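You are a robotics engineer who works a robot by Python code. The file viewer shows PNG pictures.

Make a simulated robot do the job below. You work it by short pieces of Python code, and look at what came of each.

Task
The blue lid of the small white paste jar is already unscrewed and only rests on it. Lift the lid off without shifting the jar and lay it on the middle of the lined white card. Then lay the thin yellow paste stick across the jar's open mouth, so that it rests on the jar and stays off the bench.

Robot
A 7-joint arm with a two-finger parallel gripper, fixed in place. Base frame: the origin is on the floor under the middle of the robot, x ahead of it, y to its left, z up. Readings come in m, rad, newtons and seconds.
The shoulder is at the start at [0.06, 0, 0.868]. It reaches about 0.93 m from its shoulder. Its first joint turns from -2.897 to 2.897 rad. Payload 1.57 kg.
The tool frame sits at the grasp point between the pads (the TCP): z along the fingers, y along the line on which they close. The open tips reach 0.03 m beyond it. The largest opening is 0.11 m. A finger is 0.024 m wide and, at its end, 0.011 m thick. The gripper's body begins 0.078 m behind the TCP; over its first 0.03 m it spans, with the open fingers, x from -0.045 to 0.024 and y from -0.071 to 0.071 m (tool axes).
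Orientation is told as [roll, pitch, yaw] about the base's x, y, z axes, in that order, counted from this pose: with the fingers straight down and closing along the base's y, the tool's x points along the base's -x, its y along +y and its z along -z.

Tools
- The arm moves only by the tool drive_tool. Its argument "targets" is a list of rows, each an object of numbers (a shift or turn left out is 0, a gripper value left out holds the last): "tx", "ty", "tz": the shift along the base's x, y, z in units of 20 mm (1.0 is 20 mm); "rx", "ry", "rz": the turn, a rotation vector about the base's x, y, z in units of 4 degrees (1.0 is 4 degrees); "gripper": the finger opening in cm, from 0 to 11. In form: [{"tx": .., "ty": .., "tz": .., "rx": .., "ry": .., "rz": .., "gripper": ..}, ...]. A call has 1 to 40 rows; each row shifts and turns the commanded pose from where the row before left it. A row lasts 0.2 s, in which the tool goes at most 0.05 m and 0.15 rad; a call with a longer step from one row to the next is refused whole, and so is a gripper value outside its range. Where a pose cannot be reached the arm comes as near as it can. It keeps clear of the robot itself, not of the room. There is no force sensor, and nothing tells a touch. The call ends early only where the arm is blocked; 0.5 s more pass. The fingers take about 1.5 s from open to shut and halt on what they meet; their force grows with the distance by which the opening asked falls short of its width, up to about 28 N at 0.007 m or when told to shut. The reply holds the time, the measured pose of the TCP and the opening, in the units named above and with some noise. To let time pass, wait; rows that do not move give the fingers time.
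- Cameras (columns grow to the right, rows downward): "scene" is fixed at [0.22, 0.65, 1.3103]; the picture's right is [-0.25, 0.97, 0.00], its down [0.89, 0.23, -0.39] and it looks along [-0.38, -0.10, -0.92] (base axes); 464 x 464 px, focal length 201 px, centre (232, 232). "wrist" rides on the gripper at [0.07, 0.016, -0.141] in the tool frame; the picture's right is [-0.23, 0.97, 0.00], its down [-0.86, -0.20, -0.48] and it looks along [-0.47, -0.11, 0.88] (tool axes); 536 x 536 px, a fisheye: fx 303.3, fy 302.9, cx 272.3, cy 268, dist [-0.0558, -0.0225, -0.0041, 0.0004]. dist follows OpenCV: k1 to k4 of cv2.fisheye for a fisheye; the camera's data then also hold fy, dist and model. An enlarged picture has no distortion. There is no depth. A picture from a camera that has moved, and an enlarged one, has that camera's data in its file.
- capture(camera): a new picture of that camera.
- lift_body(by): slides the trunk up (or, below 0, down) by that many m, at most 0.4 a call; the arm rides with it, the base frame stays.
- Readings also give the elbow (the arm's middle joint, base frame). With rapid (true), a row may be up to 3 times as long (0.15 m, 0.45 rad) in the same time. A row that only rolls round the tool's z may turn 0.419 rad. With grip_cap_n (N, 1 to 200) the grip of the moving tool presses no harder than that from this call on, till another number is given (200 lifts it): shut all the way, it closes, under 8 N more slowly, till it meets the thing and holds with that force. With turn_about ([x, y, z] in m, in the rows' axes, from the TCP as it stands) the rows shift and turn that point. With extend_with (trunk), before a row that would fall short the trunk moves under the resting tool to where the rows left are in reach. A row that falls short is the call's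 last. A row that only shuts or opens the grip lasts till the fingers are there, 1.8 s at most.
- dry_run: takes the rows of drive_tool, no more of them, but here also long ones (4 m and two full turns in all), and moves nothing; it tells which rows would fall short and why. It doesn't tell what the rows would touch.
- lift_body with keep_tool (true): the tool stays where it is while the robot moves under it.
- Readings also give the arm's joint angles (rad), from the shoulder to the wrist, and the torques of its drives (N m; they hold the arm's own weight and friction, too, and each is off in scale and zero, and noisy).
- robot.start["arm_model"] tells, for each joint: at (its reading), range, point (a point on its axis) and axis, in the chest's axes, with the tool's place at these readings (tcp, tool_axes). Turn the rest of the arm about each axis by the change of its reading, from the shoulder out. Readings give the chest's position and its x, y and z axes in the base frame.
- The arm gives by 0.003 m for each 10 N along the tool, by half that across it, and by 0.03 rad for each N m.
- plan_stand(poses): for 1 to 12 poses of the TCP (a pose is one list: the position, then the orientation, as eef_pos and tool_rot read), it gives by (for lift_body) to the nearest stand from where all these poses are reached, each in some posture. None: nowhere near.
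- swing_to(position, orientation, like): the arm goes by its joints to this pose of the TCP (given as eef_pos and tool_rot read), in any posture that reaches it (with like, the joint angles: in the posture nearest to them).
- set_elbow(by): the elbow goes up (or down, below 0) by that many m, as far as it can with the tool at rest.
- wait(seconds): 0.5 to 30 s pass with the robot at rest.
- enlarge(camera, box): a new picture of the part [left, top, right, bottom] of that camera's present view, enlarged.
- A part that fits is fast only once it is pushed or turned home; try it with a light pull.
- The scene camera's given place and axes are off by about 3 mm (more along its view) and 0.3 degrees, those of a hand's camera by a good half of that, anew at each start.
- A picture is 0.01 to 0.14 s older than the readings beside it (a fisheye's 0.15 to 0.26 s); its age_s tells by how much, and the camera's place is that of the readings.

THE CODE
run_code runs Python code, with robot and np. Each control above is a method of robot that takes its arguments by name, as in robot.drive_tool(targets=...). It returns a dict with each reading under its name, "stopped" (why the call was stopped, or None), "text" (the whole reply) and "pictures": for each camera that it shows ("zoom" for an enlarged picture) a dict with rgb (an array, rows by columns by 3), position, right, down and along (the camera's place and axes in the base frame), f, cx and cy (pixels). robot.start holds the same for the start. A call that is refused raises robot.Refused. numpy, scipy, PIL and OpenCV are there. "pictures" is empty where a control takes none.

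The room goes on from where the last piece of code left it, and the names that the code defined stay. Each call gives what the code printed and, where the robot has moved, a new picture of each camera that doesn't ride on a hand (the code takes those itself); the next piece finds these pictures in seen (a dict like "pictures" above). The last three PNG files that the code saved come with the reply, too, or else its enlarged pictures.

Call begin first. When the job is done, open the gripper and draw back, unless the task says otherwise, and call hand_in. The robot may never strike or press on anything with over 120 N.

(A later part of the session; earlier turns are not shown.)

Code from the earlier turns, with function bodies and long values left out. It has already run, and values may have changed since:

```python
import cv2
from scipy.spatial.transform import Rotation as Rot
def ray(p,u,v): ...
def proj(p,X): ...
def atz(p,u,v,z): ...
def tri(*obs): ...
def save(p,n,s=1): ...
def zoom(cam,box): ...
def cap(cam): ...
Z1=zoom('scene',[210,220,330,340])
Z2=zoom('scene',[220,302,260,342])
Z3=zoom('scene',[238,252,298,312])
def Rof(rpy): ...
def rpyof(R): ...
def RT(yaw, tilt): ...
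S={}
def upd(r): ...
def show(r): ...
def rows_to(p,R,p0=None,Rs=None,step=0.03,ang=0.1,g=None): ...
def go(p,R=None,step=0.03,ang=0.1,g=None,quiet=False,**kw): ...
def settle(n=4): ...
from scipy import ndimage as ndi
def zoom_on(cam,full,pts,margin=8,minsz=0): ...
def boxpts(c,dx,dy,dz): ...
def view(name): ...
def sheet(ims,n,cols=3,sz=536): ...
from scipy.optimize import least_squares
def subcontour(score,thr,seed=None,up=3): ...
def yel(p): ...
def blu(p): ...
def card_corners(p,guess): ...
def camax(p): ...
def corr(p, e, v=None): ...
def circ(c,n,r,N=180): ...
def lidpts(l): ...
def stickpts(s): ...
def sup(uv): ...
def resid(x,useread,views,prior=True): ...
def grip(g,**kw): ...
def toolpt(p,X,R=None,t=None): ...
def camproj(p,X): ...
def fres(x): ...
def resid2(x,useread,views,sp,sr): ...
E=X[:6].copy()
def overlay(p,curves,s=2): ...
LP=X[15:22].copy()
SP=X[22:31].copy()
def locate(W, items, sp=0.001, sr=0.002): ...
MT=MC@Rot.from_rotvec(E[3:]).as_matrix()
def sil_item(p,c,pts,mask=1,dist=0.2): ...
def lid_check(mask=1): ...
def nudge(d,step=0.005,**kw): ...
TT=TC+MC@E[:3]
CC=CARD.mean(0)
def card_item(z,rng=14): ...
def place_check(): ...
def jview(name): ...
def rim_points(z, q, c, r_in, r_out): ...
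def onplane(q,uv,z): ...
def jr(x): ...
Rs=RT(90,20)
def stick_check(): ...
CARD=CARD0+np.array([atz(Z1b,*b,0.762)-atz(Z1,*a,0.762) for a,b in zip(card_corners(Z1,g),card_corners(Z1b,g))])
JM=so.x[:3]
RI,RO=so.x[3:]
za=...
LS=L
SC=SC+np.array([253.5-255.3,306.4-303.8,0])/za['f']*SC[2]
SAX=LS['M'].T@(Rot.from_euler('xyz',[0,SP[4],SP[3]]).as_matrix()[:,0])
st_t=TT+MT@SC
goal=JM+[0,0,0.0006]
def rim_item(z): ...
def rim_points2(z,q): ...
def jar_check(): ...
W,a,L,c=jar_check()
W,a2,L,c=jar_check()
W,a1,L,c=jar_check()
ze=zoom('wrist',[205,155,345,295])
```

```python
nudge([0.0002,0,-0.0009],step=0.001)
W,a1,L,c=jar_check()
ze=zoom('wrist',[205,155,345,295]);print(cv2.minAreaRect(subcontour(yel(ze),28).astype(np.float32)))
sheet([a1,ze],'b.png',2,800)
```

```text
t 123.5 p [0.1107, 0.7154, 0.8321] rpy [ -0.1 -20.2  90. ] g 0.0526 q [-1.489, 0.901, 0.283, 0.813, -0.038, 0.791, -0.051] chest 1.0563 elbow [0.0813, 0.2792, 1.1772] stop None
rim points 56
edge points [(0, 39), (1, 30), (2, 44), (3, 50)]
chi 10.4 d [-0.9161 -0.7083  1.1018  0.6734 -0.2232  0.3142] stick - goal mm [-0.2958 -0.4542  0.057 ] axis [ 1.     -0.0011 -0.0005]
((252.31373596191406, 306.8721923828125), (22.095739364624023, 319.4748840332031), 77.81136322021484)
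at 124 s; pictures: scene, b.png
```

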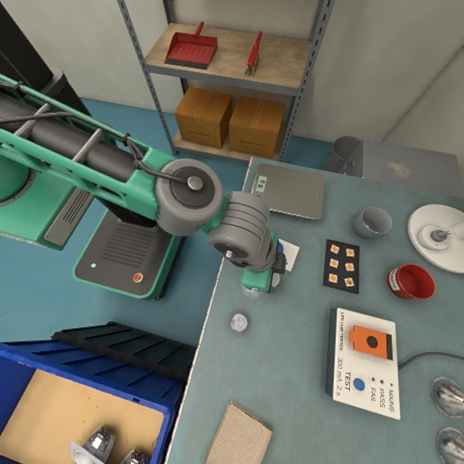

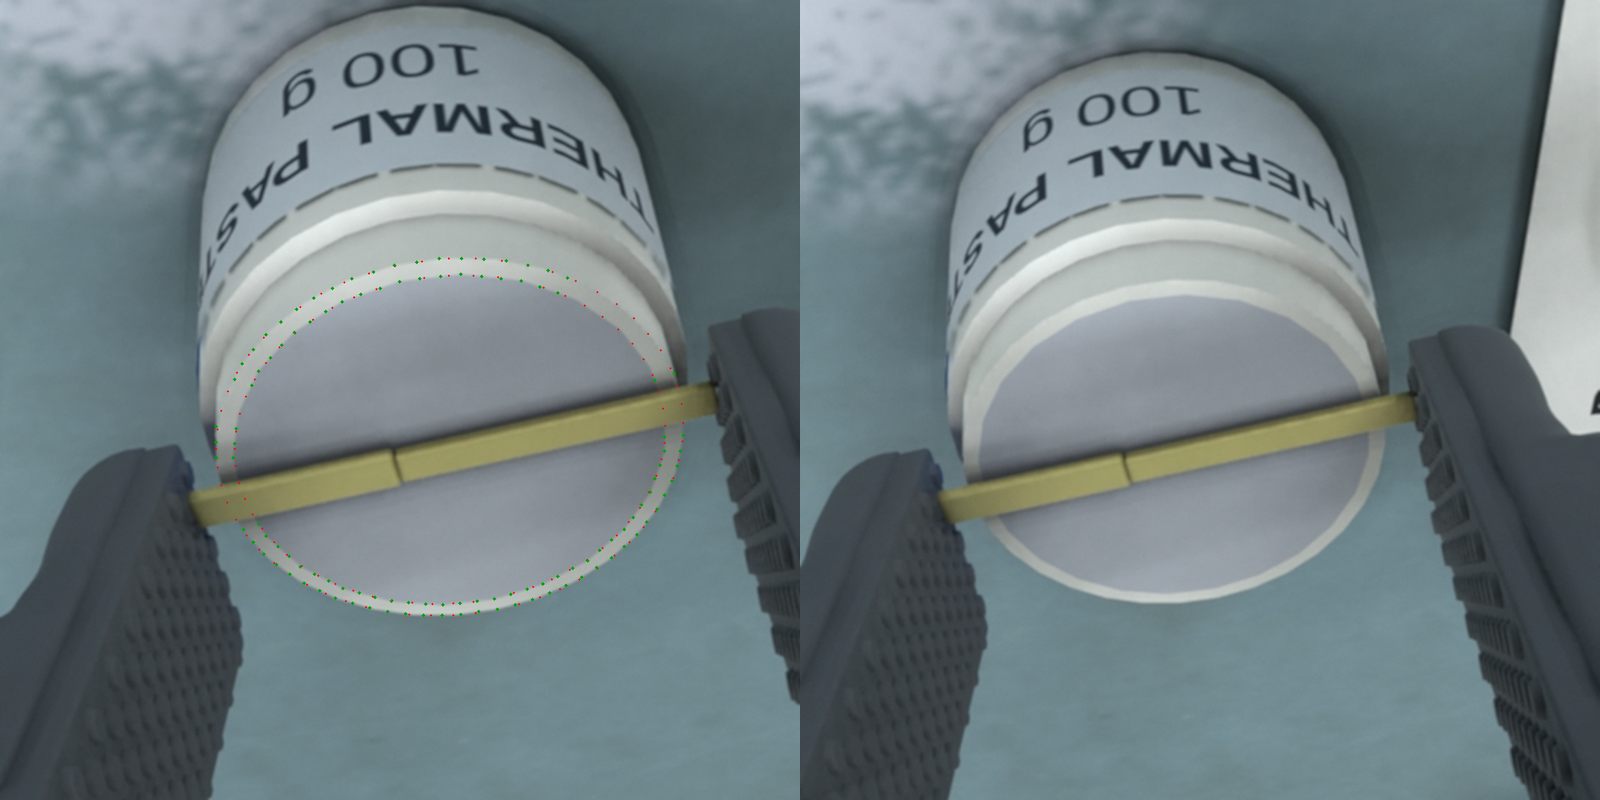

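```python
r=grip(6.8);r=upd(robot.wait(seconds=1.0));show(r)
zf=zoom('wrist',[195,145,355,305])
nudge([0,0,0.015],step=0.003)
nudge([0,0,0.03],step=0.01)
upd(robot.wait(seconds=0.8));W=cap('wrist');zg=zoom_on('wrist',W,boxpts(JM,0.029,0.026,0.004),margin=6)
sheet([zf,zg],'b.png',2,800)
```

```text
t 126.8 p [0.1106, 0.7162, 0.831] rpy [  0.3 -20.1  89.8] g 0.0676 q [-1.484, 0.909, 0.278, 0.806, -0.052, 0.798, -0.042] chest 1.0563 elbow [0.0852, 0.2792, 1.1763] stop None
t 128.7 p [0.1096, 0.7169, 0.8466] rpy [  0.3 -20.1  89.8] g 0.0676 q [-1.482, 0.888, 0.269, 0.81, -0.054, 0.822, -0.042] chest 1.0563 elbow [0.0837, 0.2797, 1.1848] stop None
t 129.9 p [0.1108, 0.7152, 0.8761] rpy [  0.3 -20.1  89.8] g 0.0676 q [-1.48, 0.846, 0.257, 0.822, -0.058, 0.866, -0.038] chest 1.0563 elbow [0.0865, 0.2723, 1.1972] stop None
at 131 s; pictures: scene, b.png
```

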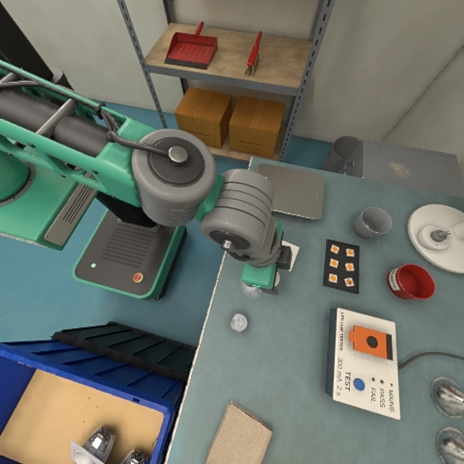

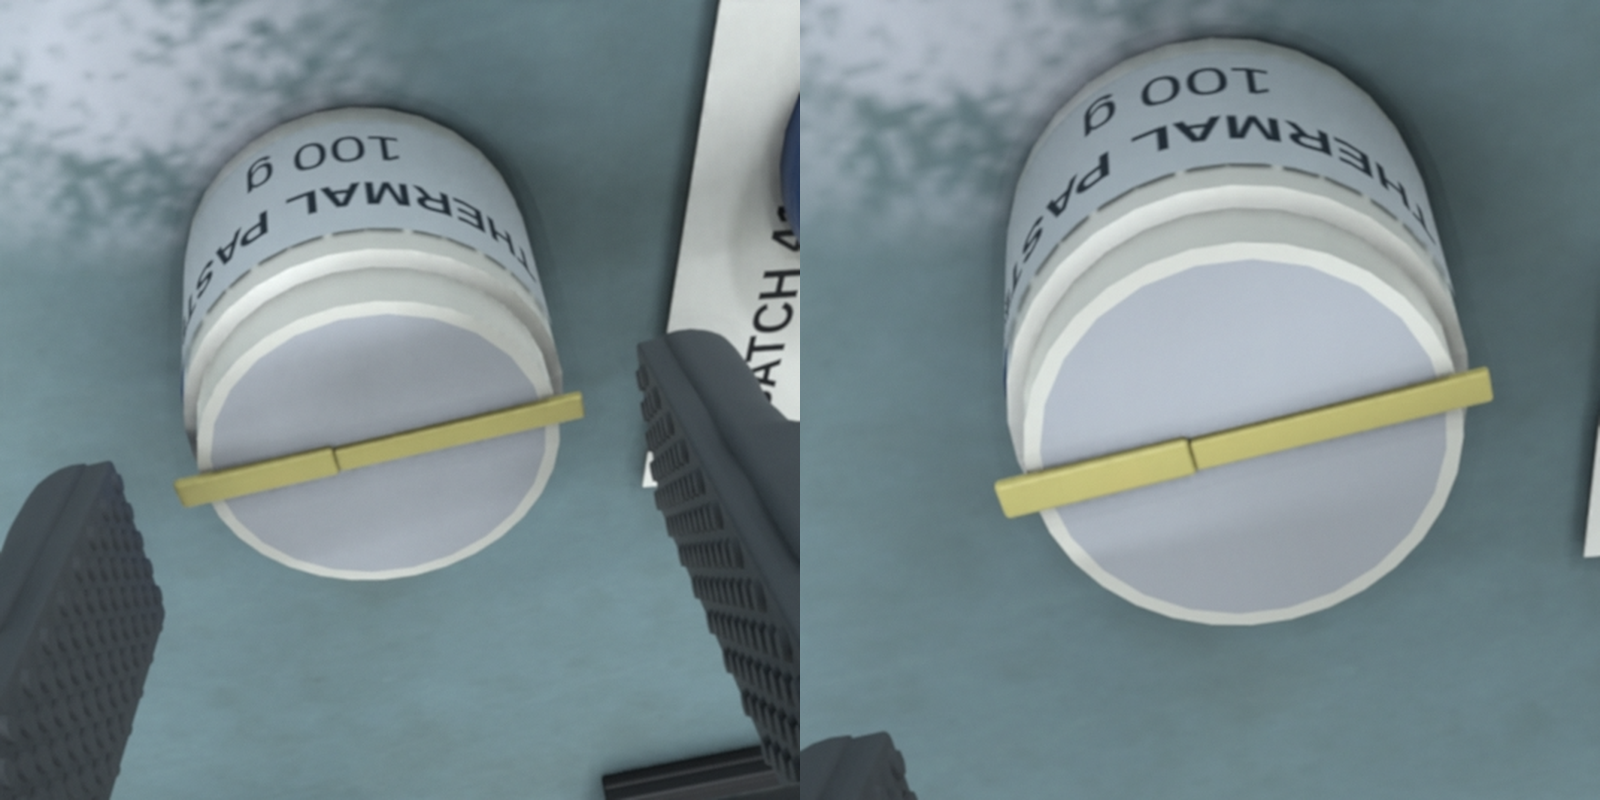

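```python
zc=zoom_on('wrist',W,CARD,margin=10)
L=locate(W,[card_item(zc)]);q=corr(zc,L['ee']);lc=subcontour(blu(zc),0.36)
so=least_squares(lambda x:sup(proj(q,lidpts([x[0],x[1],0.762+LP[6],0,0,LP[5],LP[6]])))-sup(lc),CC[:2],x_scale=0.001)
print('lid - card middle mm',(so.x-CARD.mean(0)[:2])*1000,'fit px',np.abs(so.fun).max())
go([0.09,0.62,0.96],RT(90,20),g=11)
go([0.02,0.50,1.0],RT(90,10))
robot.wait(seconds=3)
Z1c=zoom('scene',[210,220,330,340]);Z3c=zoom('scene',[238,252,298,312]);Z2c=zoom('scene',[220,302,260,342])
sheet([Z1,Z3,Z2,Z1c,Z3c,Z2c],'a.png',3,520)
```

```text
edge points [(0, 42), (1, 36), (2, 50), (3, 50)]
lid - card middle mm [-1.4213 -1.0892] fit px 2.380900320370529
t 132.1 p [0.0911, 0.6202, 0.9584] rpy [  0.  -20.1  89.9] g 0.11 q [-1.511, 0.339, 0.377, 1.255, -0.03, 0.82, -0.033] chest 1.0563 elbow [0.0691, 0.1803, 1.2992] stop None
t 133.6 p [0.0176, 0.5032, 1.0018] rpy [-0.2 -9.9 89.8] g 0.11 q [-1.669, 0.038, 0.382, 1.517, 0.038, 1.03, 0.068] chest 1.0563 elbow [0.0528, 0.1025, 1.3383] stop None
at 137 s; pictures: scene, a.png
```

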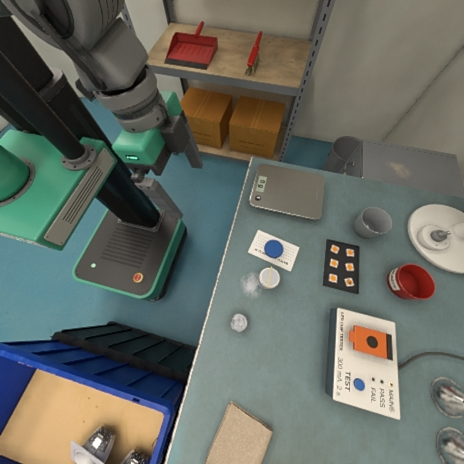

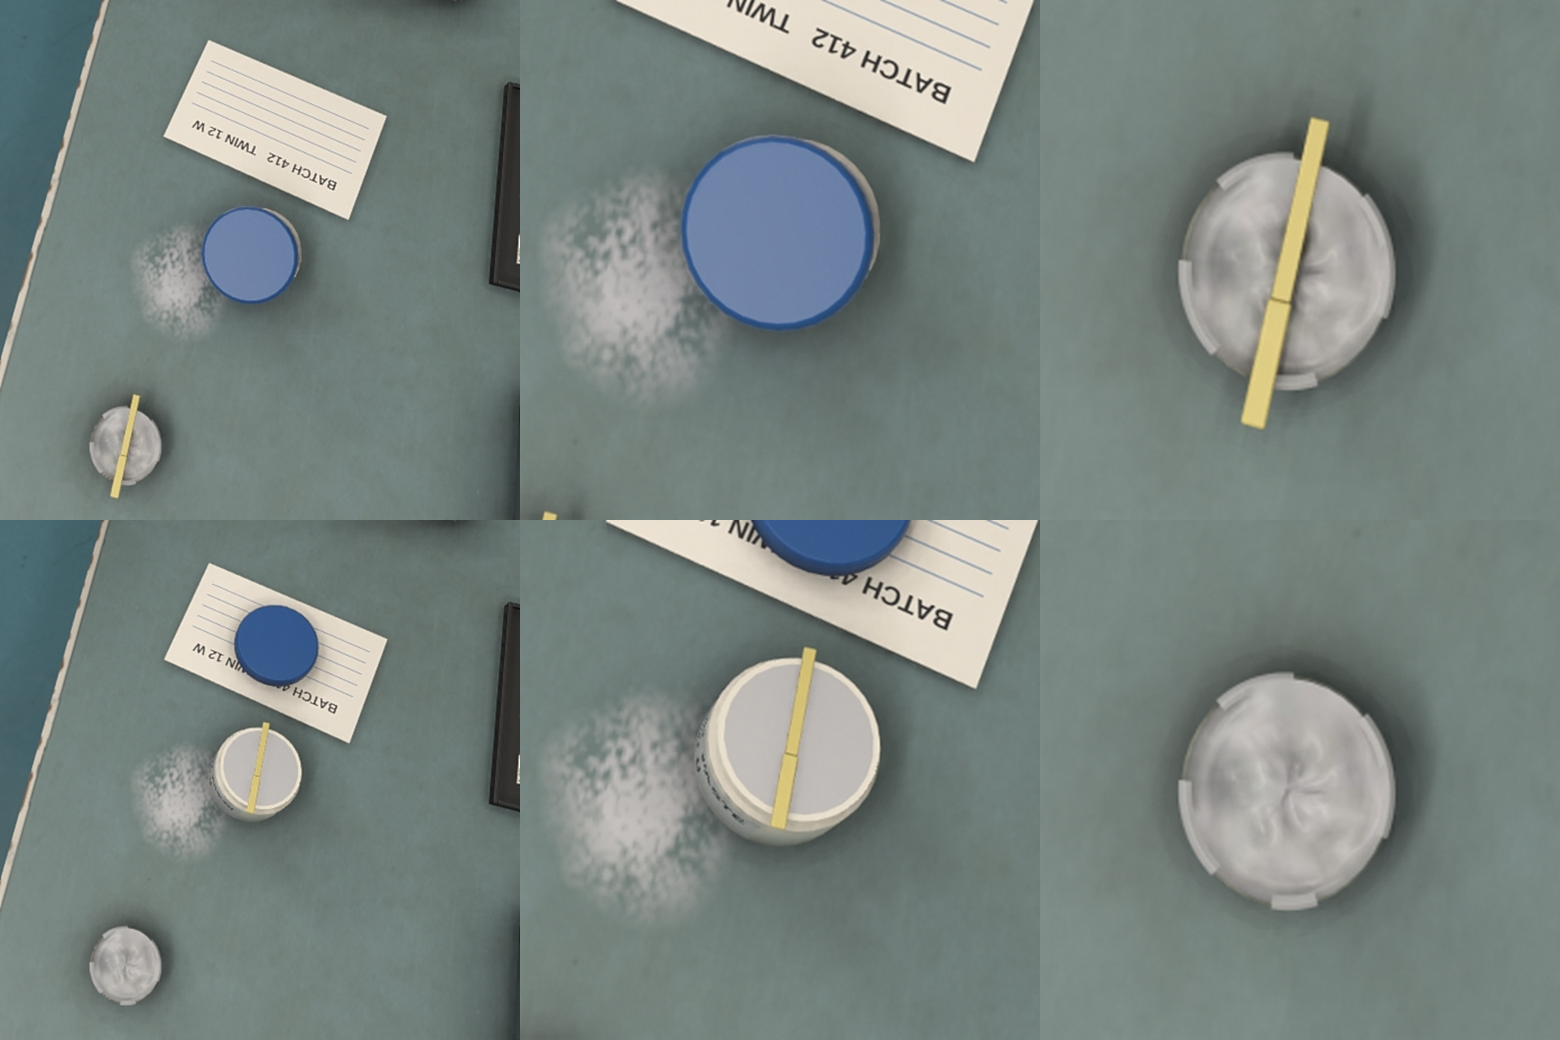

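Request:
hand_in()

```text
Handed in.
```

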